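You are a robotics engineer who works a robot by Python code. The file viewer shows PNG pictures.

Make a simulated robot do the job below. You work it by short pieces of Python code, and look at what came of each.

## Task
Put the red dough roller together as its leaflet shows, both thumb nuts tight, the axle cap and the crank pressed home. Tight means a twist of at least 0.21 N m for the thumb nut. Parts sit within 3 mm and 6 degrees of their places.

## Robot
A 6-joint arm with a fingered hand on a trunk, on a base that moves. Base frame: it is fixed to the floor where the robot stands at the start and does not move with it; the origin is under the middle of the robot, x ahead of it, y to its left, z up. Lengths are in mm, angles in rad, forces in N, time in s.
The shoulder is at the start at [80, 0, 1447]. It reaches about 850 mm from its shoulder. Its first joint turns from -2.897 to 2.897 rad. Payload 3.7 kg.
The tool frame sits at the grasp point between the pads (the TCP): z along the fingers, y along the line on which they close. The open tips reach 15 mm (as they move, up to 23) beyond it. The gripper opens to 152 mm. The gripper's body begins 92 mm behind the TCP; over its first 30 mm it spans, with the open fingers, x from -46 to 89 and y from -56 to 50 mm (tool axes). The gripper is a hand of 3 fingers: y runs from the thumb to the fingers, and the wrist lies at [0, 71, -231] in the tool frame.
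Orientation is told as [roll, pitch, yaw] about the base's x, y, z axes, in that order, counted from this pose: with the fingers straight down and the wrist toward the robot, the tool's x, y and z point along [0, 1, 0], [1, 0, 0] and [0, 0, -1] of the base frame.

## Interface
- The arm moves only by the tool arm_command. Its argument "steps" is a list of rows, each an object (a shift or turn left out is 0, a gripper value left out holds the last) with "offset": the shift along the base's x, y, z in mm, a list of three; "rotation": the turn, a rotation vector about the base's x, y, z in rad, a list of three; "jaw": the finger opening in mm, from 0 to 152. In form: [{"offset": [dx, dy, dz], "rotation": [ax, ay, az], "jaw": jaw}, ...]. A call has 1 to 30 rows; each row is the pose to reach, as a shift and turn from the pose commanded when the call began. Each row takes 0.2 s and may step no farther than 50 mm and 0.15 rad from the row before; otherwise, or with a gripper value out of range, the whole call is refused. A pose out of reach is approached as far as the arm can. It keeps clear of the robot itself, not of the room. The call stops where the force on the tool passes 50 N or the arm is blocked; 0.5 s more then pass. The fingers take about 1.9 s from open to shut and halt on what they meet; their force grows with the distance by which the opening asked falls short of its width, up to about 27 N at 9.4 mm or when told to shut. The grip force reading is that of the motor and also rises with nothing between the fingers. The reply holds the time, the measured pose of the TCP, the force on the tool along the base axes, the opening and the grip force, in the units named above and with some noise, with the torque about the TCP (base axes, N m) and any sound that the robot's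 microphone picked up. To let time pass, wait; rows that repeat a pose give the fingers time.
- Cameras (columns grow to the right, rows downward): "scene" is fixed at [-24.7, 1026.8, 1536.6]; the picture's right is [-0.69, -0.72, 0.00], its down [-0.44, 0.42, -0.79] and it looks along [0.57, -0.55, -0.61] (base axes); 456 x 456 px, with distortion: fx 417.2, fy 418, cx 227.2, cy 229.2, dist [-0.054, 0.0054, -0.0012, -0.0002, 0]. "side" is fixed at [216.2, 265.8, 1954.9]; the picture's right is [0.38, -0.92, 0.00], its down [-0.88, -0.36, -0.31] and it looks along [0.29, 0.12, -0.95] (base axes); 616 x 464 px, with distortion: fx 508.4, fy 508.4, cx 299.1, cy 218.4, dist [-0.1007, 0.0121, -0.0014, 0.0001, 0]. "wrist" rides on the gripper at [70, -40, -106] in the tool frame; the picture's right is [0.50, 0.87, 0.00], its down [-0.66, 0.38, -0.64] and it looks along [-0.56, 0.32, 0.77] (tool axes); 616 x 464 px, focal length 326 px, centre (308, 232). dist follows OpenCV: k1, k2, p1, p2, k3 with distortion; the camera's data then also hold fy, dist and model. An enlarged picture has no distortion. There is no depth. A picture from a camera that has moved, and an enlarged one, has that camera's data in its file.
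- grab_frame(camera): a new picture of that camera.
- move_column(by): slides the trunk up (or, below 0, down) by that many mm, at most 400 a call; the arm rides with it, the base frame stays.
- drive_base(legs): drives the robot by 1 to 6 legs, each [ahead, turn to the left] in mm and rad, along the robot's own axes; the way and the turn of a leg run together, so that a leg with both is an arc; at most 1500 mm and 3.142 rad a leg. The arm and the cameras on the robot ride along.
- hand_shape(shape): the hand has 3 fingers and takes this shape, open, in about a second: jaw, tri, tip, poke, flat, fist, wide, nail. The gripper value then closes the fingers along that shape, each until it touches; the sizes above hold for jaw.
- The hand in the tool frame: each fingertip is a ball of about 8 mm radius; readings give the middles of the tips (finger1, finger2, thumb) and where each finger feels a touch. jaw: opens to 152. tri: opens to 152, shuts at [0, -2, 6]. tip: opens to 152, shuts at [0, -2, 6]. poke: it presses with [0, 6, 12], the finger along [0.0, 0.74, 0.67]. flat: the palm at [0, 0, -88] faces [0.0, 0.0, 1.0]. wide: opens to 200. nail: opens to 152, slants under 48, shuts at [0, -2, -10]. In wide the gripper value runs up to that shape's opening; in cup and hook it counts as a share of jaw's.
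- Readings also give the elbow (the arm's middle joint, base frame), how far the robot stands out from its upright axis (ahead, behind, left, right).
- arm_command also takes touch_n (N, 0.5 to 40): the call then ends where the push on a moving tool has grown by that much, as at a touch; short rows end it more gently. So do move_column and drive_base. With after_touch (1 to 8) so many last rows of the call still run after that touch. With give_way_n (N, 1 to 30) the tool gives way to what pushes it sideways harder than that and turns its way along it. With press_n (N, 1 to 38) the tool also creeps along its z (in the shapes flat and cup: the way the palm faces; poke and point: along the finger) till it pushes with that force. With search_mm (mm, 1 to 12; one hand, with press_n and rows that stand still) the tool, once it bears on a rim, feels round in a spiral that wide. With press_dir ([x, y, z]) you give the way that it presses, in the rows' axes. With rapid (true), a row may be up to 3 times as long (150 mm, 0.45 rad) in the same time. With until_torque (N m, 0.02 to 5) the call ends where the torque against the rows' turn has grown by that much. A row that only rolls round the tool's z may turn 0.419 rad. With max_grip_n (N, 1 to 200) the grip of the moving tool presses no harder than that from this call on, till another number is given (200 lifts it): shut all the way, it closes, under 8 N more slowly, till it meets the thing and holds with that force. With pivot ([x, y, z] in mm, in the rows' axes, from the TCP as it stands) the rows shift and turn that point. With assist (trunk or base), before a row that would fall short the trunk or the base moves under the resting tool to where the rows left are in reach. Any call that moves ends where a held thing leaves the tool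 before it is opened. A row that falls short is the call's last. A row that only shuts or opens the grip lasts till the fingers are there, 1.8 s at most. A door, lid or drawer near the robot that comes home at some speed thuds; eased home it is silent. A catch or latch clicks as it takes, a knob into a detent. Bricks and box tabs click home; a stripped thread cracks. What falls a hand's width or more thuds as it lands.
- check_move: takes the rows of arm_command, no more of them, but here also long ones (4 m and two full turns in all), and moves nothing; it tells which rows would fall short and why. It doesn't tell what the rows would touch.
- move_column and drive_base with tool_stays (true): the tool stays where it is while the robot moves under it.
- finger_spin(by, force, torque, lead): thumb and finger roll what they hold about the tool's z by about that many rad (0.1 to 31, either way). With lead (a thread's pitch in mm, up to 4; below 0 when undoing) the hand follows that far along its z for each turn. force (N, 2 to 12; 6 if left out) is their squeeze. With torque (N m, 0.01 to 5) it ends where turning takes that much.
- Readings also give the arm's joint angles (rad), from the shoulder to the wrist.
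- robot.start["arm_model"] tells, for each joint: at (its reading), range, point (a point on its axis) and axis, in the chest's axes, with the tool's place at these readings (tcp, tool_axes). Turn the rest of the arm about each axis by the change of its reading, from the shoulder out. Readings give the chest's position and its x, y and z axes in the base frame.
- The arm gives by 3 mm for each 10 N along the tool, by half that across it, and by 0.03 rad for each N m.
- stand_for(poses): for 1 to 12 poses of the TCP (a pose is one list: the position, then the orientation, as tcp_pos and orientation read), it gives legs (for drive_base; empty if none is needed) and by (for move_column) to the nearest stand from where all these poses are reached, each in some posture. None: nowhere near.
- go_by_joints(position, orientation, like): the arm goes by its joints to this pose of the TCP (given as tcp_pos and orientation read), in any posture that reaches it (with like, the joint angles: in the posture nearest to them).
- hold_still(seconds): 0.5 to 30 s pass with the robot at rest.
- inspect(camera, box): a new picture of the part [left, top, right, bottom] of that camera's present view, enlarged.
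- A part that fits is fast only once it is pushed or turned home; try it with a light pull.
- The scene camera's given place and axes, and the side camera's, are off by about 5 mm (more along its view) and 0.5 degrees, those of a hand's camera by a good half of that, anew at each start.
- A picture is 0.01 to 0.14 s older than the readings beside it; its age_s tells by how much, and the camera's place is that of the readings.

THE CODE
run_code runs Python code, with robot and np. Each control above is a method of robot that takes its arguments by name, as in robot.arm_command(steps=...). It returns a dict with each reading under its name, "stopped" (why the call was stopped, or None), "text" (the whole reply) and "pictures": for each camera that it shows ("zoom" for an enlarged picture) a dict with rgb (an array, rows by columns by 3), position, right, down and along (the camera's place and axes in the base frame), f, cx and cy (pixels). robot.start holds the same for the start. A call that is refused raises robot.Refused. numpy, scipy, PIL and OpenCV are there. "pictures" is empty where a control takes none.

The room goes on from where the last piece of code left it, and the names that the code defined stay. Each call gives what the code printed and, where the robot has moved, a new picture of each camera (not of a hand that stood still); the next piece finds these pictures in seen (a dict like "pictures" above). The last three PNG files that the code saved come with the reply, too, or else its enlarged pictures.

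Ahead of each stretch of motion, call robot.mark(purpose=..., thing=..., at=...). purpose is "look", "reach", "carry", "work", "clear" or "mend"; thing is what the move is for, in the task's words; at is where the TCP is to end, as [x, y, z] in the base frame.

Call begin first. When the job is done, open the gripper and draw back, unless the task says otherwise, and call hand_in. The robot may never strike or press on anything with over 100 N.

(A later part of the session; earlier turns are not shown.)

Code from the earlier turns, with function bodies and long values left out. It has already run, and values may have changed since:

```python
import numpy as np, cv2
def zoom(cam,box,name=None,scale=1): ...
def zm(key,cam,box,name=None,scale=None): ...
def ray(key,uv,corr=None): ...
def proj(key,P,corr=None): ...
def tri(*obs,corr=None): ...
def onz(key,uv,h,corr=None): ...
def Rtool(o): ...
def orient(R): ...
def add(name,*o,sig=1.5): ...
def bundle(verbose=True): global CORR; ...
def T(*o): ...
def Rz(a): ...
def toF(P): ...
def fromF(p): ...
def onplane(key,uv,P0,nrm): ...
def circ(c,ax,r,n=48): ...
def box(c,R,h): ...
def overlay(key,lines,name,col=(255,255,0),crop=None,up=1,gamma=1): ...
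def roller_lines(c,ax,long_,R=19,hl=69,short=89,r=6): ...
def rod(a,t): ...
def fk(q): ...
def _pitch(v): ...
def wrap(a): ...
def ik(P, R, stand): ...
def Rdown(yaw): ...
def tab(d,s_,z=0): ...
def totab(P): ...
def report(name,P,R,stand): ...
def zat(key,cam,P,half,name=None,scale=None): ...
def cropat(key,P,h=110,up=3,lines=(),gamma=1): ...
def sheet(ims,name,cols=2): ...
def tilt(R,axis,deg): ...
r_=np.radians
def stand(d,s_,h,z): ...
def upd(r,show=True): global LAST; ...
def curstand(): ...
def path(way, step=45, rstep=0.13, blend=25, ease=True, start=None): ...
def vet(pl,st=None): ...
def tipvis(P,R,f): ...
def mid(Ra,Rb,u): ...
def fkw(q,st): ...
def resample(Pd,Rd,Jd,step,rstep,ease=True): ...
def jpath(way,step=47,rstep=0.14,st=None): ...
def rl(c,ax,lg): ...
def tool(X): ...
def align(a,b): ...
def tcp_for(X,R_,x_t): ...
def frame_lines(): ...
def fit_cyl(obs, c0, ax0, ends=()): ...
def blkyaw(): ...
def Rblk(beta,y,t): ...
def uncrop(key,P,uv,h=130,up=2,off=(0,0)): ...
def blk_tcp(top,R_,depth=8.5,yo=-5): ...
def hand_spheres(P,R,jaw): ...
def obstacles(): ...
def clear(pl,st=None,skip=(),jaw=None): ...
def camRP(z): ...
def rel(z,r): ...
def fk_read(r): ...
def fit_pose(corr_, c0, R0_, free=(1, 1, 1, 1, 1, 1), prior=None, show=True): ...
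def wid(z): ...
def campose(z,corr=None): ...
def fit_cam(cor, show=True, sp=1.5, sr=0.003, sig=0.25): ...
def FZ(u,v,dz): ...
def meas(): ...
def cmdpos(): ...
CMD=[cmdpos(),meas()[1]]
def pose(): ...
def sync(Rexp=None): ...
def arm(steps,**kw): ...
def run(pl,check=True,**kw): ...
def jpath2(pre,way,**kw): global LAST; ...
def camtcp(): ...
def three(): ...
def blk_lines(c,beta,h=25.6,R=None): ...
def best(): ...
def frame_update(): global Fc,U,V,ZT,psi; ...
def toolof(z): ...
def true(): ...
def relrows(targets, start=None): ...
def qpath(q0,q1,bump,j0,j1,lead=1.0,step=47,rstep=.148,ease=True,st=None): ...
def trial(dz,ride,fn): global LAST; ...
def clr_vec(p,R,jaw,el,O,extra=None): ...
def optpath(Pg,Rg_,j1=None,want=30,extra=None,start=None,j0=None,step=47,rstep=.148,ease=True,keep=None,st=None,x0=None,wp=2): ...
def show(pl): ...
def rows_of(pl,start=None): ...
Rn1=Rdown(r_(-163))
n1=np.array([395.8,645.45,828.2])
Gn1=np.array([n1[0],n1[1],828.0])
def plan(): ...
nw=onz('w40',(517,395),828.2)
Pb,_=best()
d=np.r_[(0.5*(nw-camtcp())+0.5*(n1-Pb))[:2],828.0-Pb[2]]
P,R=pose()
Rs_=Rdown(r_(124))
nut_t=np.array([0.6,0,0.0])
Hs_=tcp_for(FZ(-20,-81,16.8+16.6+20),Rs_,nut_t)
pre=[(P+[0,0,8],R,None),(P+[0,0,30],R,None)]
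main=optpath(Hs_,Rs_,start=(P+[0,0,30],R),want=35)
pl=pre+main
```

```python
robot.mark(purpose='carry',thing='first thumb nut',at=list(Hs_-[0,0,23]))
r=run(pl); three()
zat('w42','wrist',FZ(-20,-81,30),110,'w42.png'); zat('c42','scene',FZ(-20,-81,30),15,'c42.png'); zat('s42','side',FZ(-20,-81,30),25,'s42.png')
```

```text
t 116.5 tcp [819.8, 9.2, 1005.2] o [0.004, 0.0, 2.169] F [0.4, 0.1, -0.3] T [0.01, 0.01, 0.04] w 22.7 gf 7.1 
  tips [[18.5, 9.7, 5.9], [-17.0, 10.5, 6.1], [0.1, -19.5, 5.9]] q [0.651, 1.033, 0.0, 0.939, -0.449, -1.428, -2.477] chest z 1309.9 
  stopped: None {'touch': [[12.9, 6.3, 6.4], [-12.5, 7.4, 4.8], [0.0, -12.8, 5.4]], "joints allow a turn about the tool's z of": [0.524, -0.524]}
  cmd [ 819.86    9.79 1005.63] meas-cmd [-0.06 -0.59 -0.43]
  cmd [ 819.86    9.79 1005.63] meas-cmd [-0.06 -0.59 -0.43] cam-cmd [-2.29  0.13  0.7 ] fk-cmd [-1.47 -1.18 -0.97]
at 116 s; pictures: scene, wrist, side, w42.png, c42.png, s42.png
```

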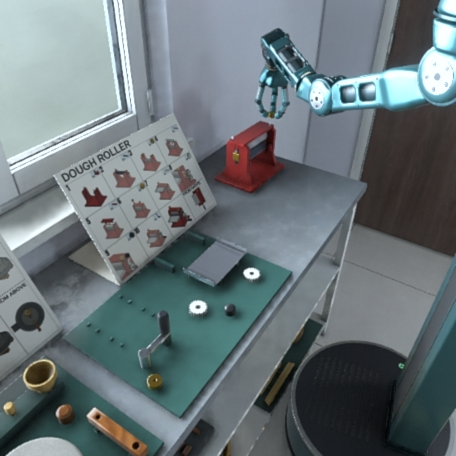

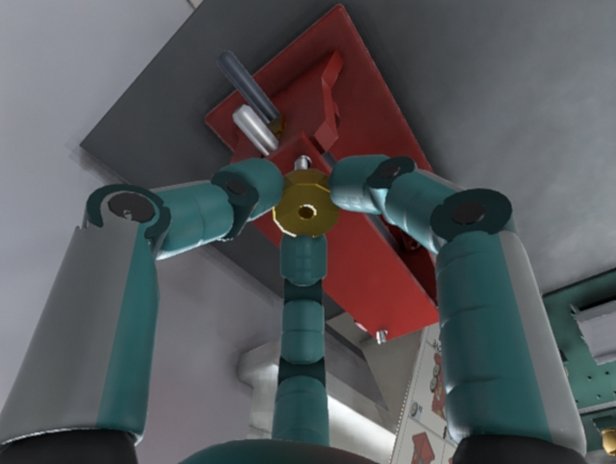

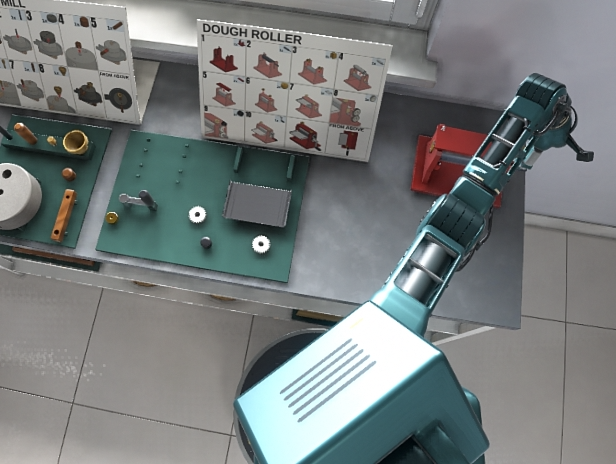

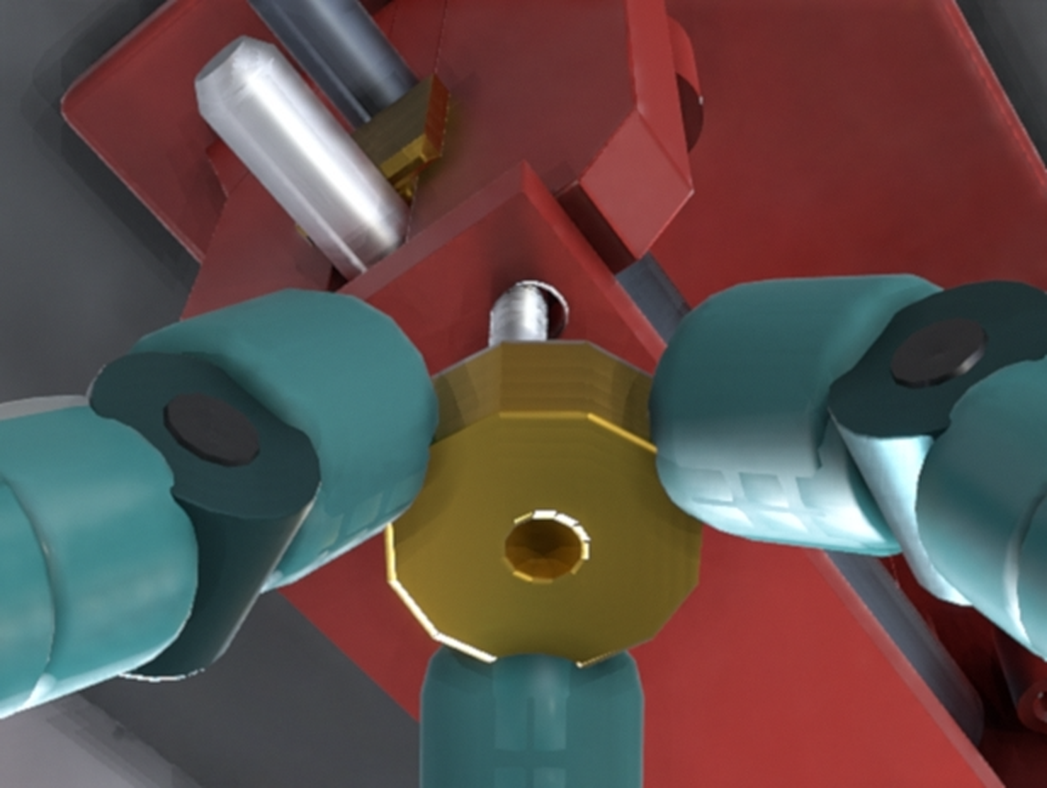

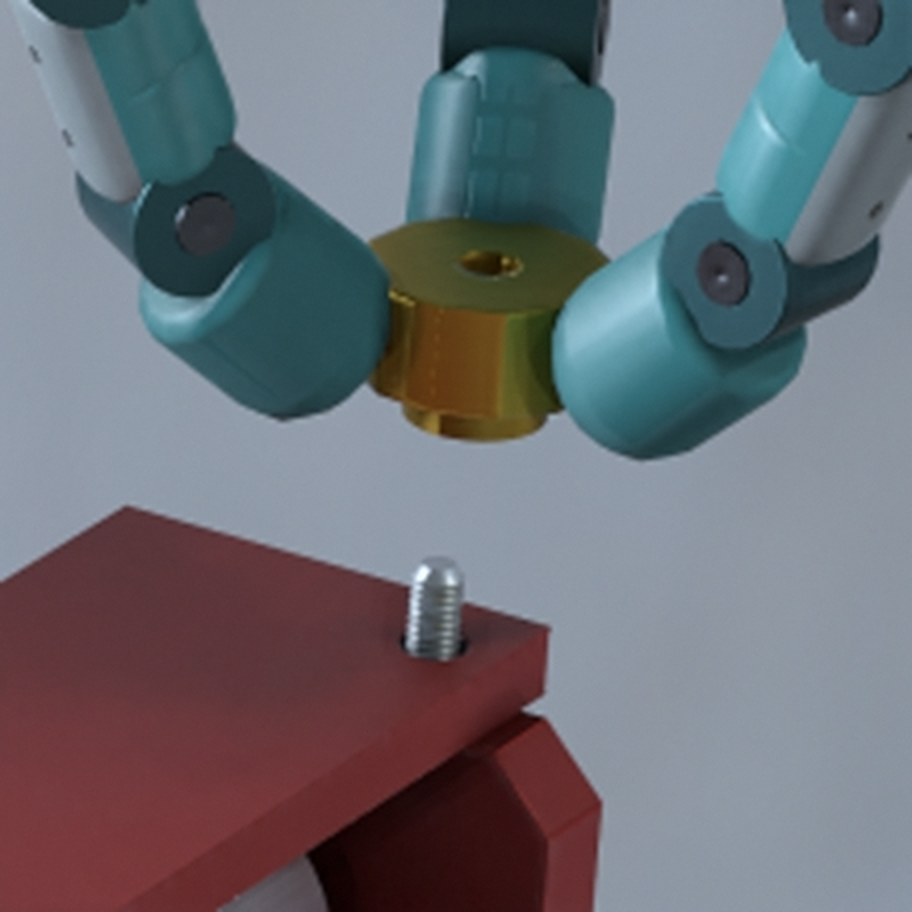

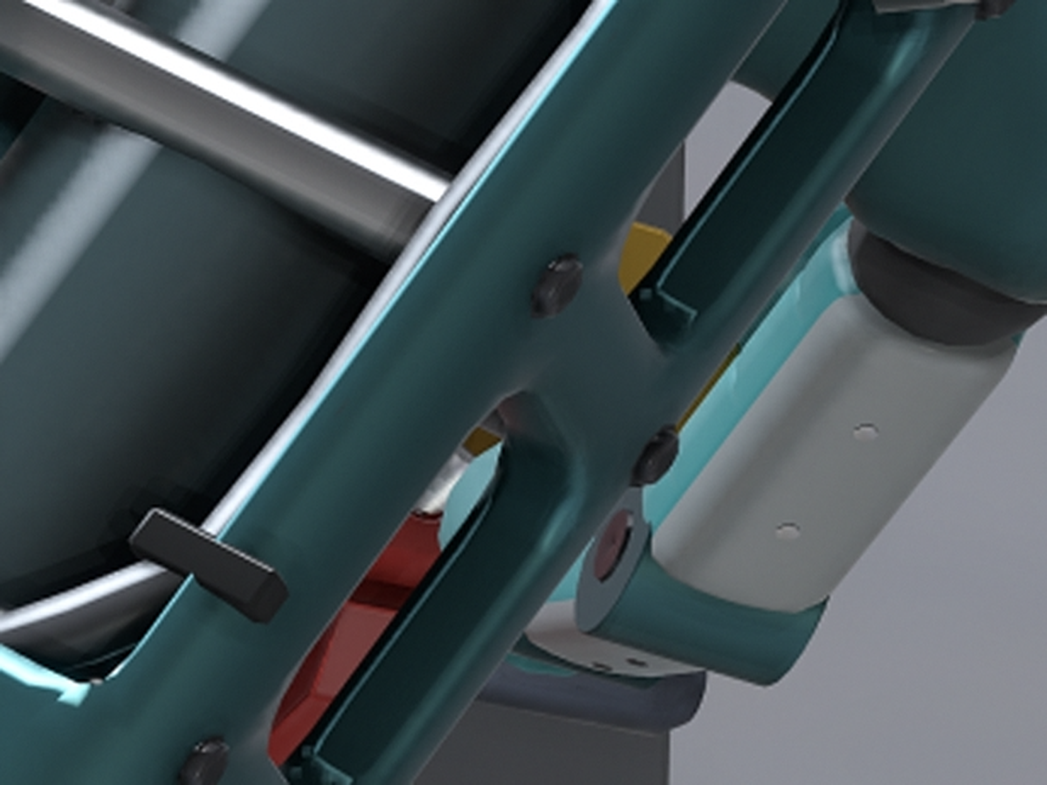

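```python
stR=tri(('c42',(438,562)),('sts',(566,372)))[0]; print('stud top',stR,toF(stR))
cFR=tri(('c42',(549,628)),('sts',(638,523)))[0]; print(cFR,toF(cFR))
zat('w42b','wrist',FZ(20,81,12),40,'w42b.png')
print(proj('w42',np.r_[stR[:2],ZT+8]),proj('w42',cFR),proj('w42b',FZ(20,81,16.8)))
print(tri(('c42',(491,263)),('w42',(547,546))))
```

```text
stud top [820.05   8.66 969.03] [-19.45 -81.74 969.03]
[813.68  -3.69 959.7 ] [-28.01 -92.68 959.7 ]
[520.98 287.64] [523.76 162.86] [532.09 461.28]
(array([ 816.4 ,   10.22, 1006.  ]), [1.4, 1.4])
at 116 s; pictures: w42b.png
```

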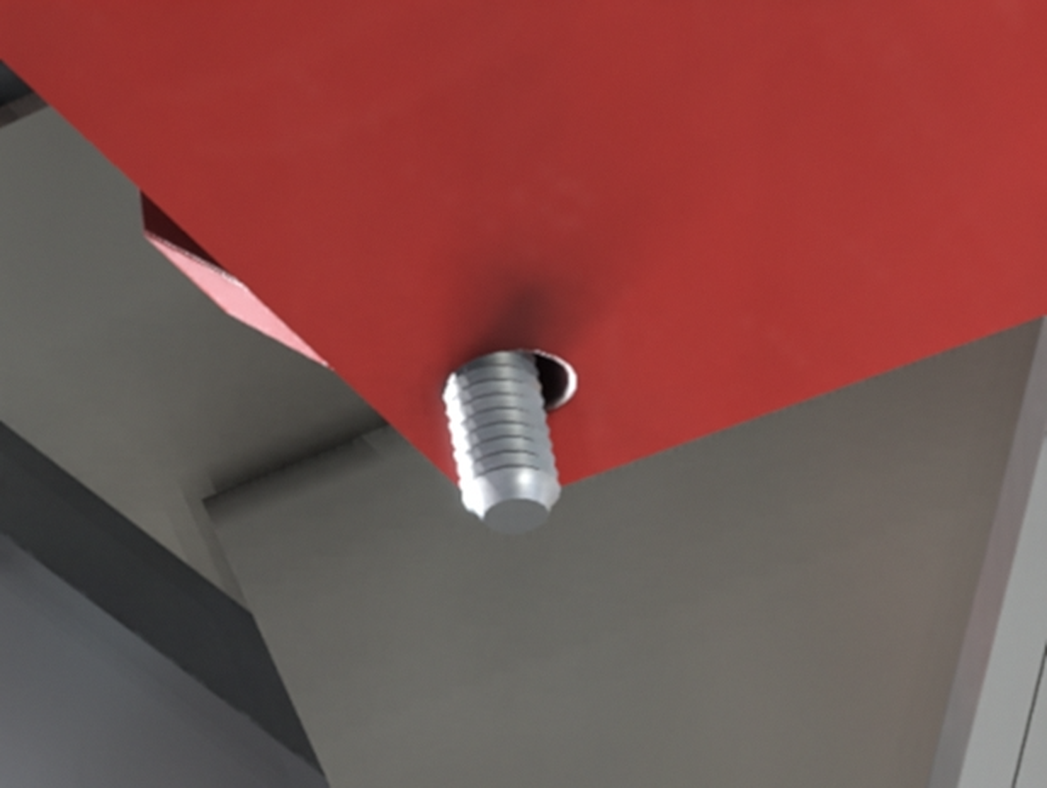

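```python
stL=tri(('stc',(452,402)),('s40',(265,277)))[0]; print(stL,toF(stL))
fit_cam([('w42',(520,312),np.r_[stR[:2],959.9]),('w42',(524,192),cFR),('w42b',(517,516),stL)],sp=2.0,sr=0.004)
nt,e=tri(('c42',(491,263)),('w42',(547,546))); print(nt,e,toF(nt),'offset',stR[:2]-nt[:2])
def nut_lines(top,ax=np.array([0,0,1.])): return [circ(top,ax,14),circ(top-ax*13,ax,14),circ(top-ax*17,ax,7.5),circ(top,ax,3.4)]
overlay('c42',nut_lines(nt)+[[stR,stR-[0,0,9]]],'c42.png');overlay('w42',nut_lines(nt)+[[stR,stR-[0,0,9]]],'w42.png')
```

```text
[828.52 175.94 969.57] [ 20.12  81.01 969.57]
cam corr [-0.91 -2.15 -0.9 ] [-2.15  0.51  3.5 ] res [0.06 0.1  0.07]
[ 816.29    8.81 1004.91] [0.23, 0.23] [ -23.11  -80.88 1004.91] offset [ 3.75 -0.15]
at 116 s; pictures: c42.png, w42.png
```

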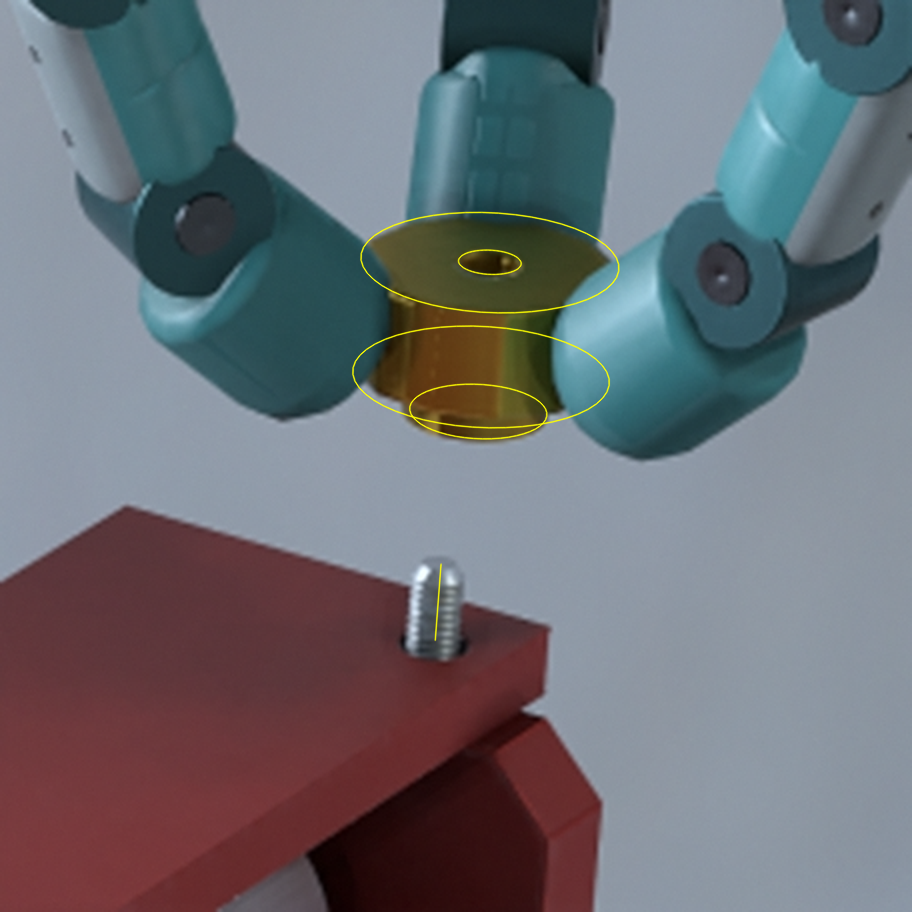

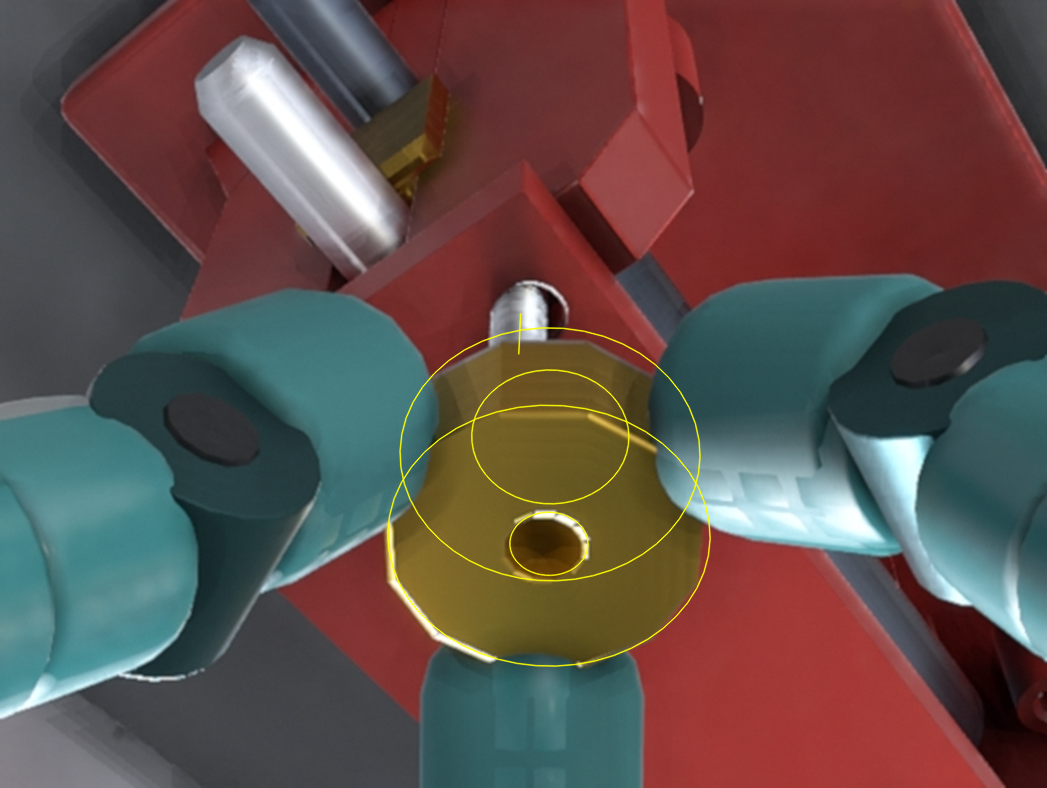

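```python
P,R=pose()
d=np.array([3.6,-0.2,0])
rows=[{'offset':list(d*0.6+[0,0,-6])},{'offset':list(d+[0,0,-13])},{'offset':list(d+[0,0,-16.8])}]
r=arm(rows); three()
zat('w43','wrist',FZ(-20,-81,30),110,'w43.png'); zat('c43','scene',FZ(-20,-81,22),12,'c43.png')
overlay('c43',nut_lines(np.r_[stR[:2],988.1])+[[stR,stR-[0,0,9]]],'c43.png')
```

```text
t 117.6 tcp [825.5, 11.6, 990.3] o [-0.005, 0.0, 2.166] F [-0.1, 0.3, -1.1] T [0.0, 0.0, 0.0] w 21.7 gf 7.1 
  tips [[18.5, 9.7, 5.9], [-16.2, 9.2, 7.0], [0.1, -19.5, 5.9]] q [0.648, 1.037, 0.0, 0.876, -0.449, -1.372, -2.445] chest z 1309.9 
  stopped: None {'touch': [[13.0, 6.7, 6.3], [-11.7, 7.4, 6.4], [0.0, -13.2, 5.7]], "joints allow a turn about the tool's z of": [0.524, -0.524]}
  cmd [823.32   9.6  989.14] meas-cmd [2.18 2.   1.16]
  cmd [823.32   9.6  989.14] meas-cmd [2.18 2.   1.16] cam-cmd [-1.94  0.52  2.1 ] fk-cmd [1.08 0.7  1.6 ]
at 118 s; pictures: scene, wrist, side, w43.png, c43.png
```

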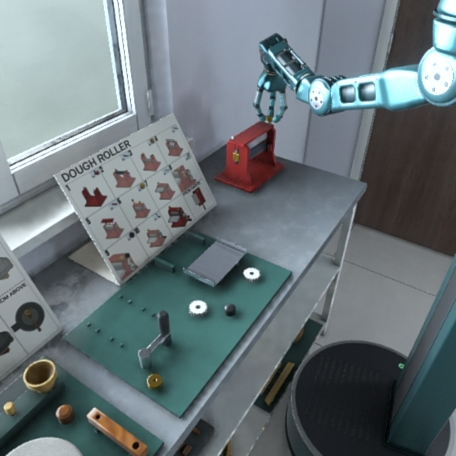

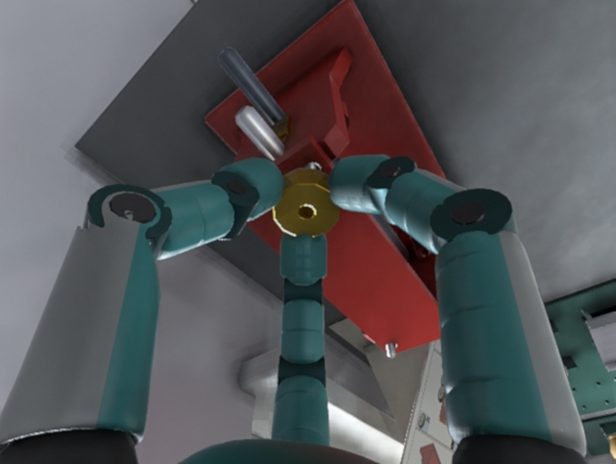

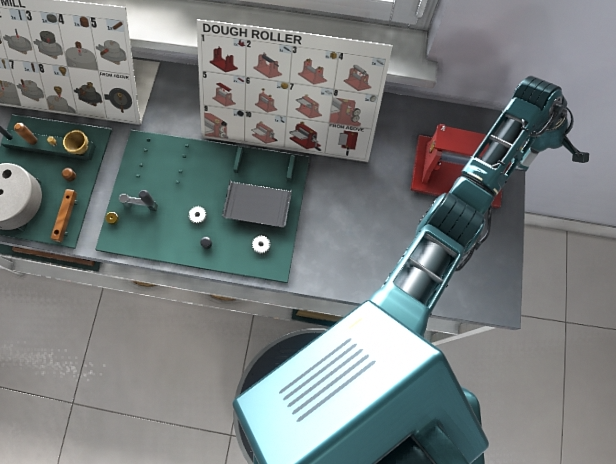

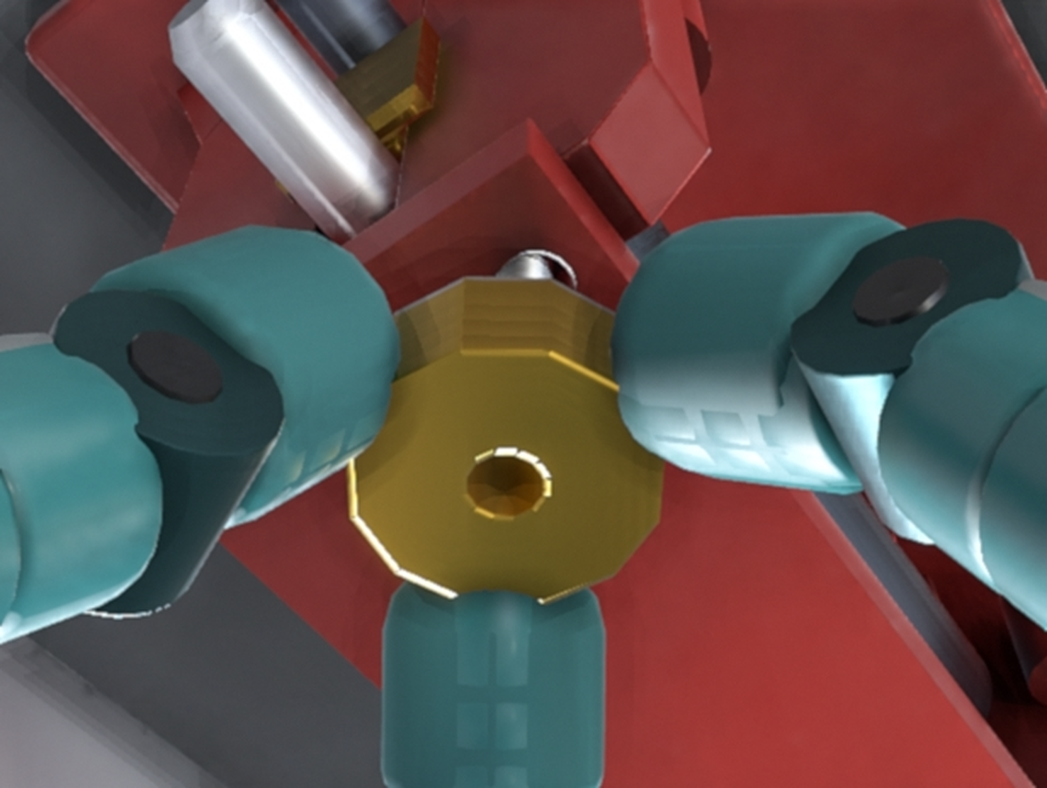

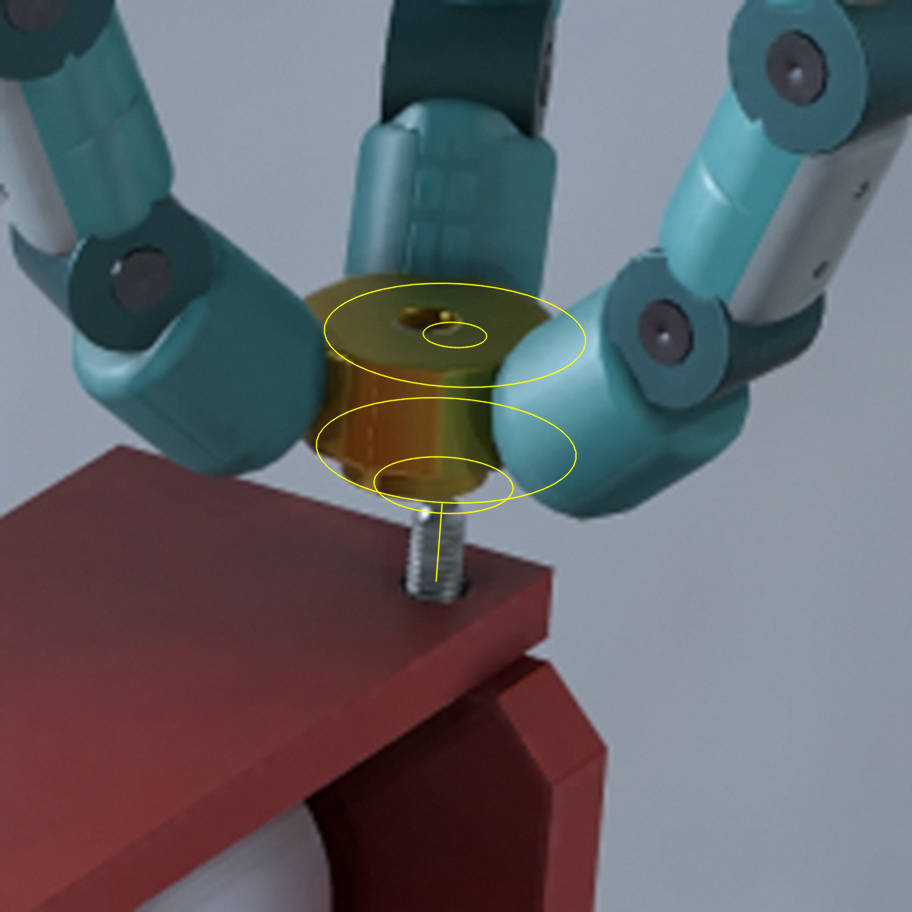

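```python
zat('w43b','wrist',FZ(20,81,12),40,'w43b.png')
zat('c43','scene',FZ(-20,-81,22),12)
print(proj('w43b',stL))
```

```text
[535.05 479.91]
at 118 s; pictures: w43b.png
```

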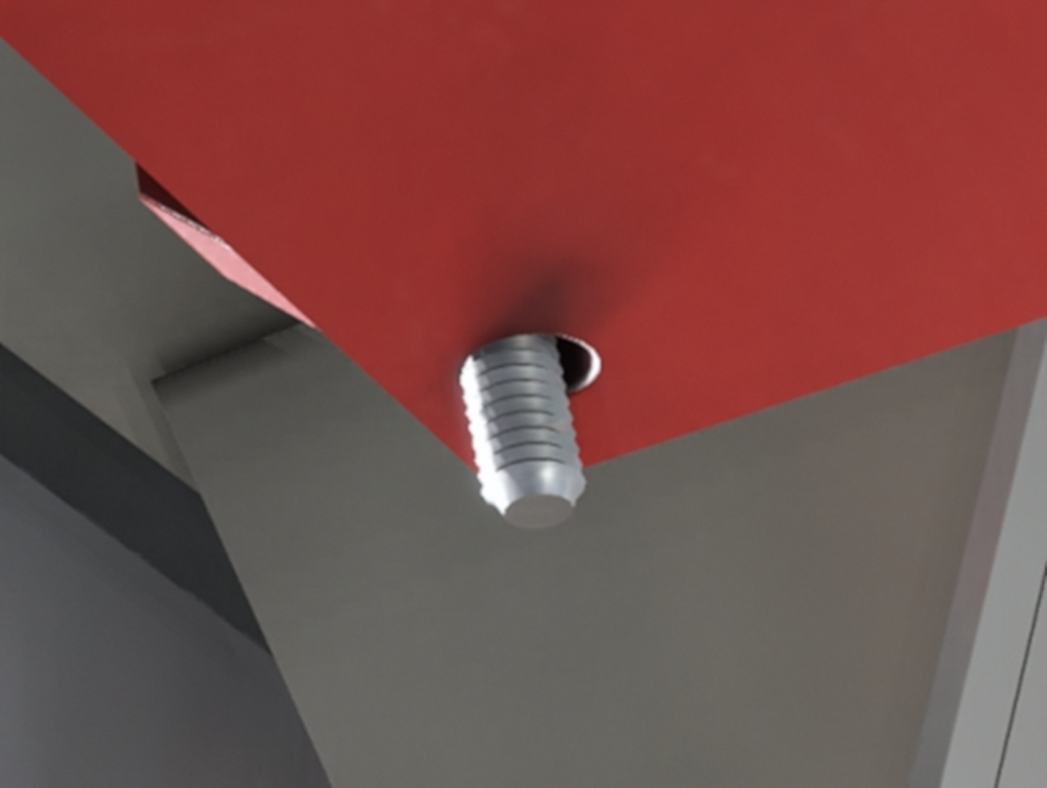

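```python
fit_cam([('w43',(531,285),np.r_[stR[:2],959.9]),('w43',(530,155),cFR),('w43b',(539,511),stL)],sp=2.0,sr=0.004)
nt,e=tri(('c43',(429,320)),('w43',(508,485))); print(nt,e,'offset',stR[:2]-nt[:2])
```

```text
cam corr [ 0.66 -1.51 -0.6 ] [-1.91 -0.5   4.27] res [0.45 0.27 0.12]
[822.43  10.58 989.71] [0.28, 0.28] offset [-2.39 -1.92]
at 118 s; pictures: none, as the robot has not moved
```

```python
rows=[{'offset':[-2.4,-1.9,-2.7]}]
r=arm(rows); three()
zat('w44','wrist',FZ(-20,-81,30),110,'w44.png'); zat('c44','scene',FZ(-20,-81,22),12,'c44.png')
overlay('c44',nut_lines(np.r_[stR[:2],987])+[[stR,stR-[0,0,9]]],'c44.png')
```

```text
t 118.3 tcp [823.7, 9.0, 987.6] o [-0.005, -0.002, 2.166] F [0.4, 0.1, -1.1] T [0.03, -0.01, 0.0] w 22.1 gf 6.5 
  tips [[18.5, 9.7, 5.9], [-16.3, 9.7, 6.2], [0.1, -19.5, 5.9]] q [0.653, 1.028, 0.0, 0.881, -0.447, -1.368, -2.447] chest z 1309.9 
  stopped: None {'touch': [[13.1, 7.2, 6.6], [-10.9, 8.0, 5.8], [-0.3, -13.6, 6.4]], "joints allow a turn about the tool's z of": [0.524, -0.524]}
  cmd [820.8   7.7 986.2] meas-cmd [2.9 1.3 1.4]
  cmd [820.8   7.7 986.2] meas-cmd [2.9 1.3 1.4] cam-cmd [-0.45  0.64  0.83] fk-cmd [1.53 0.14 0.63]
at 118 s; pictures: scene, wrist, side, w44.png, c44.png
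```

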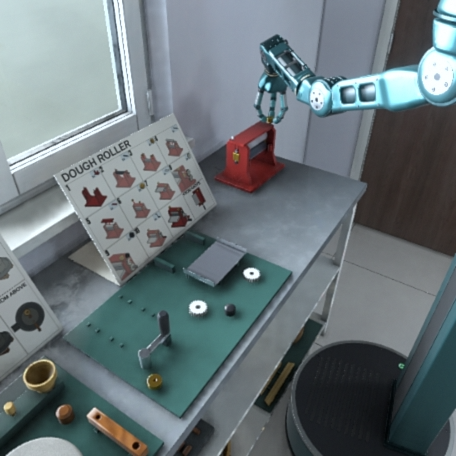

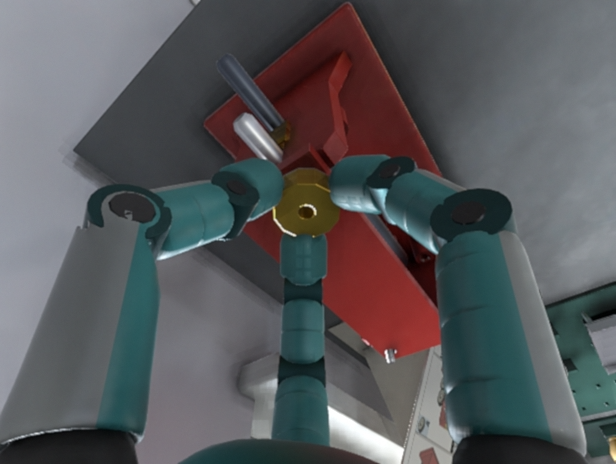

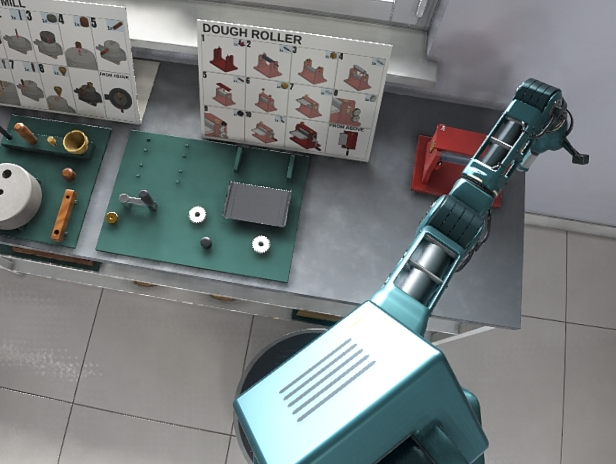

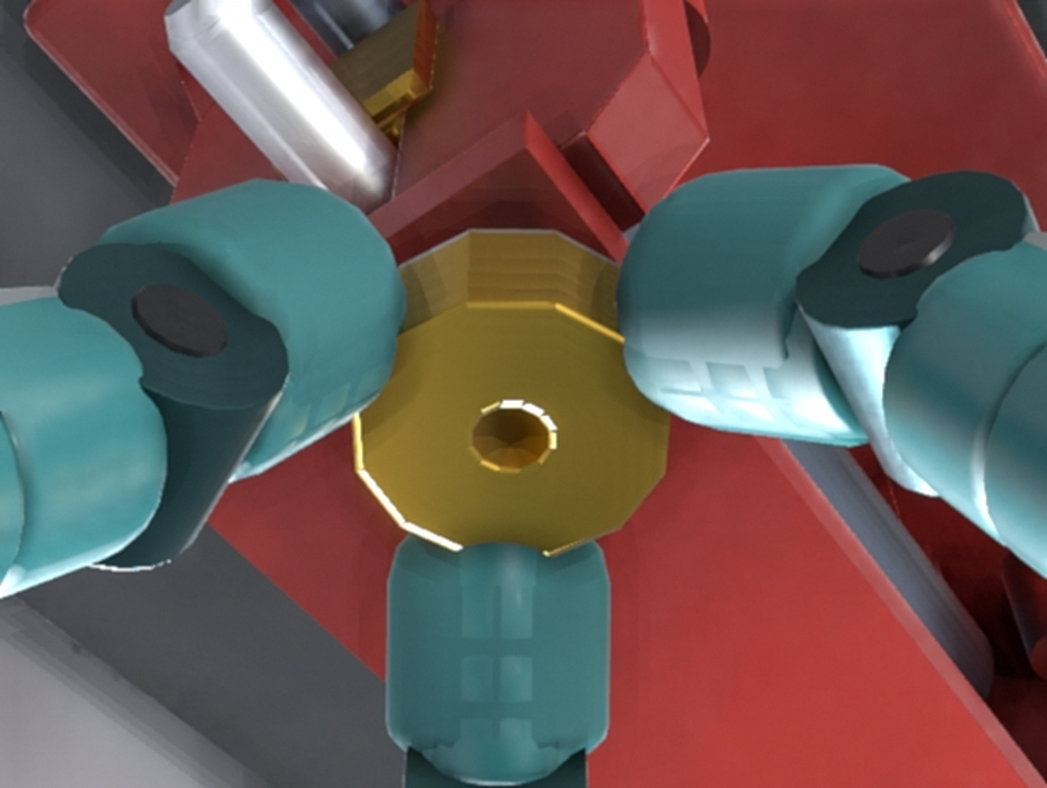

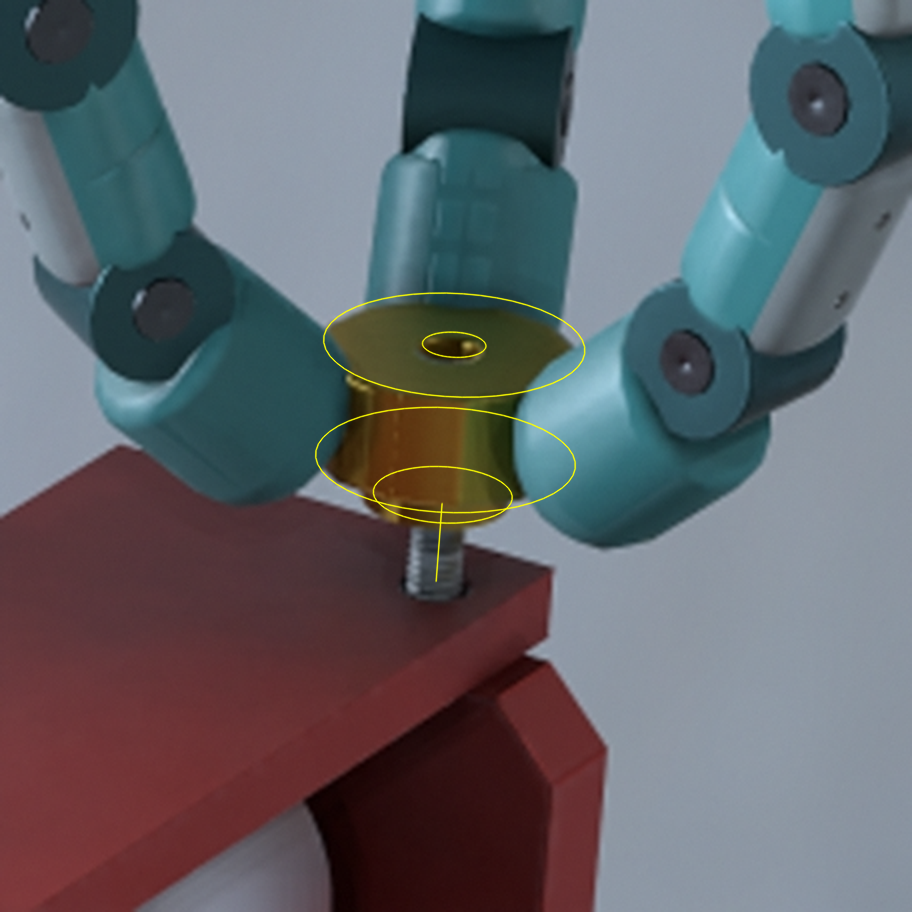

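```python
rows=[{'offset':[-0.1,-0.1,-z]} for z in [1.5,3,4.5,6,7.5,9,10.5]]
r=arm(rows,touch_n=3); three()
zat('w45','wrist',FZ(-20,-81,25),110,'w45.png'); zat('c45','scene',FZ(-20,-81,22),12,'c45.png')
for zz_ in (0,): print(onplane)
overlay('c45',nut_lines(np.r_[stR[:2],987+CMD[0][2]-986.2])+[[stR,stR-[0,0,9]]],'c45.png')
```

```text
t 119.8 tcp [823.0, 7.7, 982.3] o [-0.005, 0.0, 2.166] F [2.4, 0.5, -0.4] T [0.0, -0.02, 0.03] w 21.4 gf 7.4 
  tips [[18.5, 9.7, 5.9], [-16.5, 9.2, 5.9], [-0.3, -17.8, 6.7]] q [0.654, 1.018, 0.0, 0.885, -0.447, -1.36, -2.445] chest z 1309.9 
  stopped: stopped in row 5: the force on the tool changed by as much as was asked; the commanded pose now lies on the row's line, as far along as the tool got {'touch': [[12.0, 7.2, 5.9], [-12.1, 7.1, 5.7], [-0.1, -13.4, 5.4]], "joints allow a turn about the tool's z of": [0.524, -0.524], 'stopped in row 5': "the force on the tool changed by as much as was asked; the commanded pose now lies on the row's line, as far along as the tool got"}
  cmd [820.92   7.73 982.44] meas-cmd [ 2.08 -0.03 -0.14]
  cmd [820.92   7.73 982.44] meas-cmd [ 2.08 -0.03 -0.14] cam-cmd [-1.59  0.24 -0.75] fk-cmd [ 0.97  0.4  -0.24]
<function onplane at 0x7f7f2df86b60>
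at 120 s; pictures: scene, wrist, side, w45.png, c45.png
```

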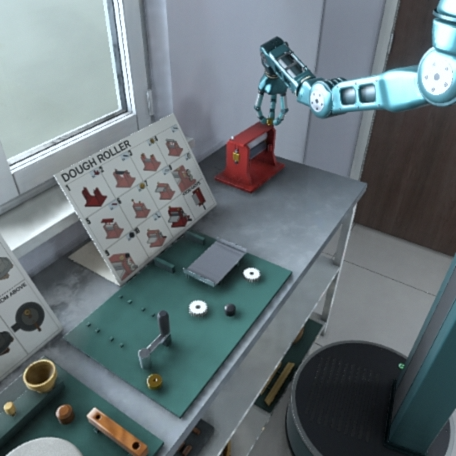

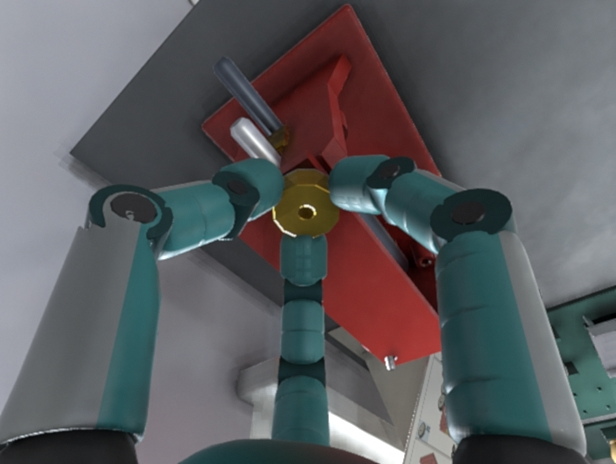

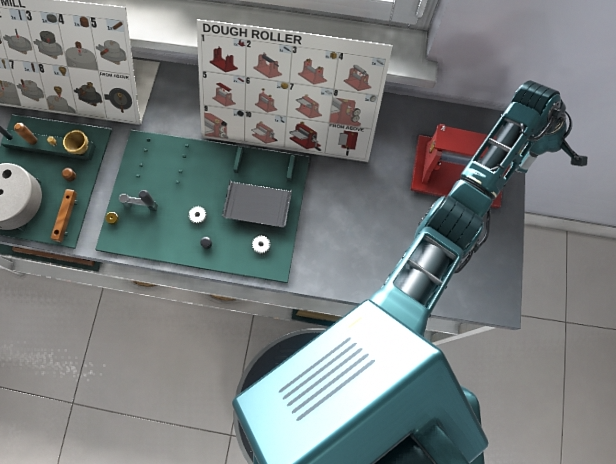

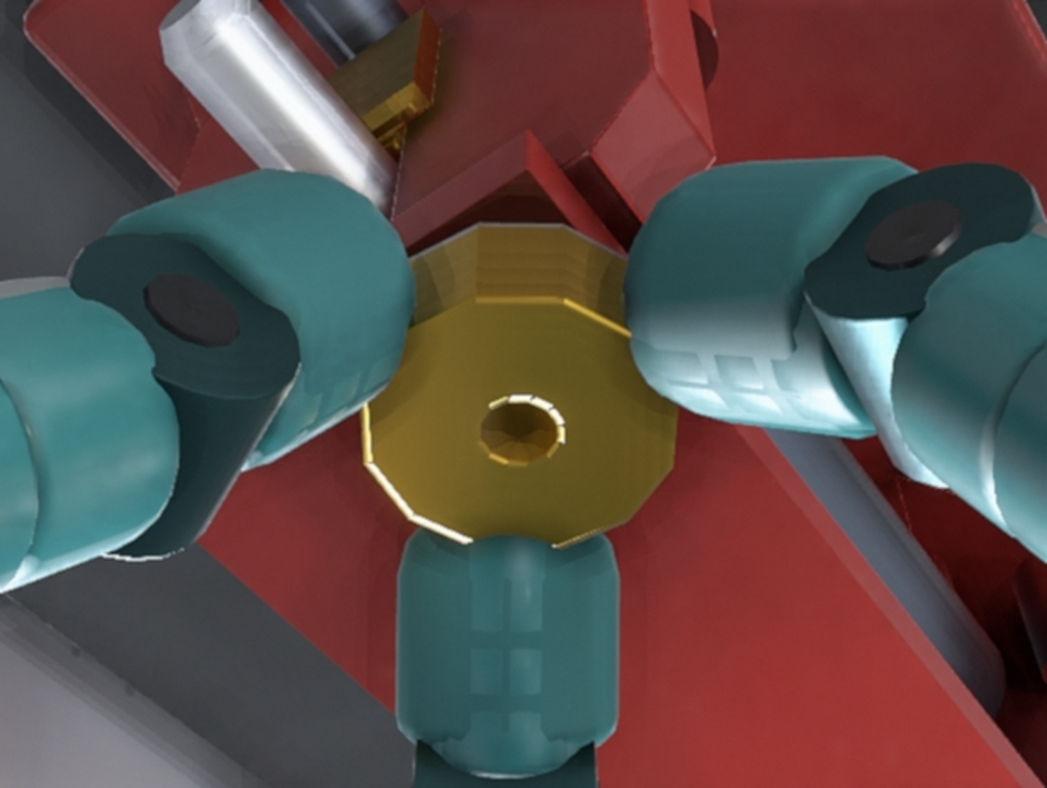

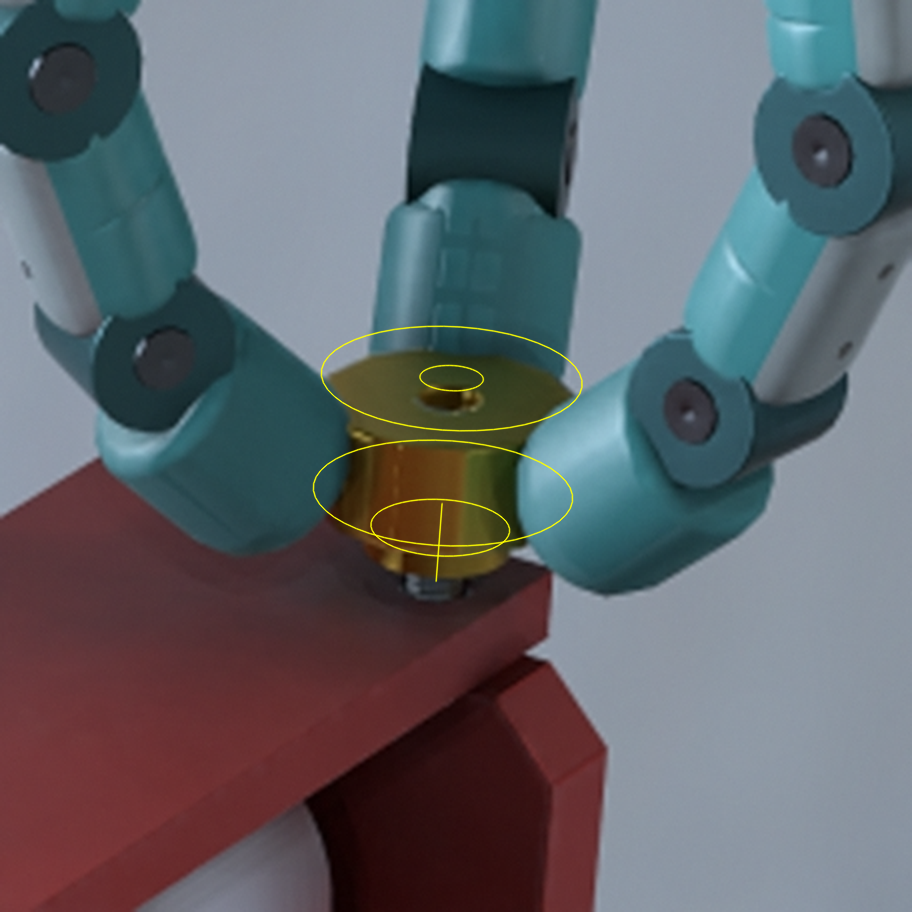

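```python
robot.mark(purpose='work',thing='first thumb nut',at=list(CMD[0]-[0,0,4]))
r=arm([{'offset':[0.4,0.1,0]}]*2,press_n=2.5,max_grip_n=200); three()
zat('c46','scene',FZ(-20,-81,22),12,'c46.png')
r=upd(robot.finger_spin(by=6.3,lead=1.0,torque=0.28,force=6)); sync(CMD[1]); print(r['text']); three()
zat('w47','wrist',FZ(-20,-81,25),110,'w47.png'); zat('c47','scene',FZ(-20,-81,22),12,'c47.png')
```

```text
t 120.7 tcp [822.1, 8.5, 980.1] o [-0.005, 0.0, 2.166] F [1.6, 1.9, -0.2] T [0.03, -0.02, 0.01] w 22.9 gf 27.1 
  tips [[16.3, 10.0, 4.9], [-15.5, 8.5, 4.9], [-0.3, -16.5, 4.8]] q [0.654, 1.018, 0.0, 0.88, -0.447, -1.356, -2.443] chest z 1309.9 
  stopped: None {'touch': [[12.2, 8.1, 4.9], [-11.9, 7.1, 5.0], [-0.1, -11.8, 5.9]], "joints allow a turn about the tool's z of": [0.524, -0.524]}
  cmd [820.76   7.33 979.93] meas-cmd [1.34 1.17 0.17]
  cmd [820.76   7.33 979.93] meas-cmd [1.34 1.17 0.17] cam-cmd [0.62 0.68 0.79] fk-cmd [1.13 0.67 0.98]
t 123.2 tcp [821.9, 8.6, 981.5] o [-0.005, 0.0, 2.166] F [1.2, 2.2, 1.3] T [0.04, -0.02, 0.01] w 22.9 gf 6.4 
  tips [[17.6, 9.8, 6.2], [-17.8, 9.8, 5.6], [0.6, -17.9, 6.0]] q [0.654, 1.016, 0.0, 0.885, -0.445, -1.36, -2.445] chest z 1309.9 
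  stopped: the arm has no room for the strokes {'mean force': [1.53, 2.1, 1.55], 'touch': [[11.2, 7.3, 6.5], [-11.7, 6.4, 5.3], [0.0, -13.2, 5.8]], 'fingers rolled': 0.0, 'strokes': 0}
time_s: 123.2
tcp_pos: [821.9, 8.6, 981.5]
orientation: [-0.005, 0.0, 2.166]
contact_force: [1.2, 2.2, 1.3]
mean force: [1.53, 2.1, 1.55]
wrist_torque: [0.04, -0.02, 0.01]
gripper_width: 22.9
grip_force: 6.4
shape: tip
fingertips: [[17.6, 9.8, 6.2], [-17.8, 9.8, 5.6], [0.6, -17.9, 6.0]]
touch: [[11.2, 7.3, 6.5], [-11.7, 6.4, 5.3], [0.0, -13.2, 5.8]]
joint angles: [0.654, 1.016, 0.0, 0.885, -0.445, -1.36, -2.445]
elbow: [531.5, 130.7, 1159.8]
trunk travel left (down, up): [-671.0, 169.0]
robot x, y, heading: [160.8, 177.1, 0.402]
stands out: [600.0, 268.0, 304.0, 490.0]
chest position: [157.2, 175.3, 1309.9]
chest axes: [[0.9196, 0.3929, -0.0004], [-0.3929, 0.9196, -0.0002], [0.0003, 0.0004, 1.0]]
fingers rolled: 0.0
strokes: 0
stopped: the arm has no room for the strokes
  cmd [820.94   7.66 980.73] meas-cmd [0.96 0.94 0.77] cam-cmd [-1.81  0.48  0.32] fk-cmd [0.24 0.96 0.29]
at 123 s; pictures: scene, wrist, side, c46.png, w47.png, c47.png
```

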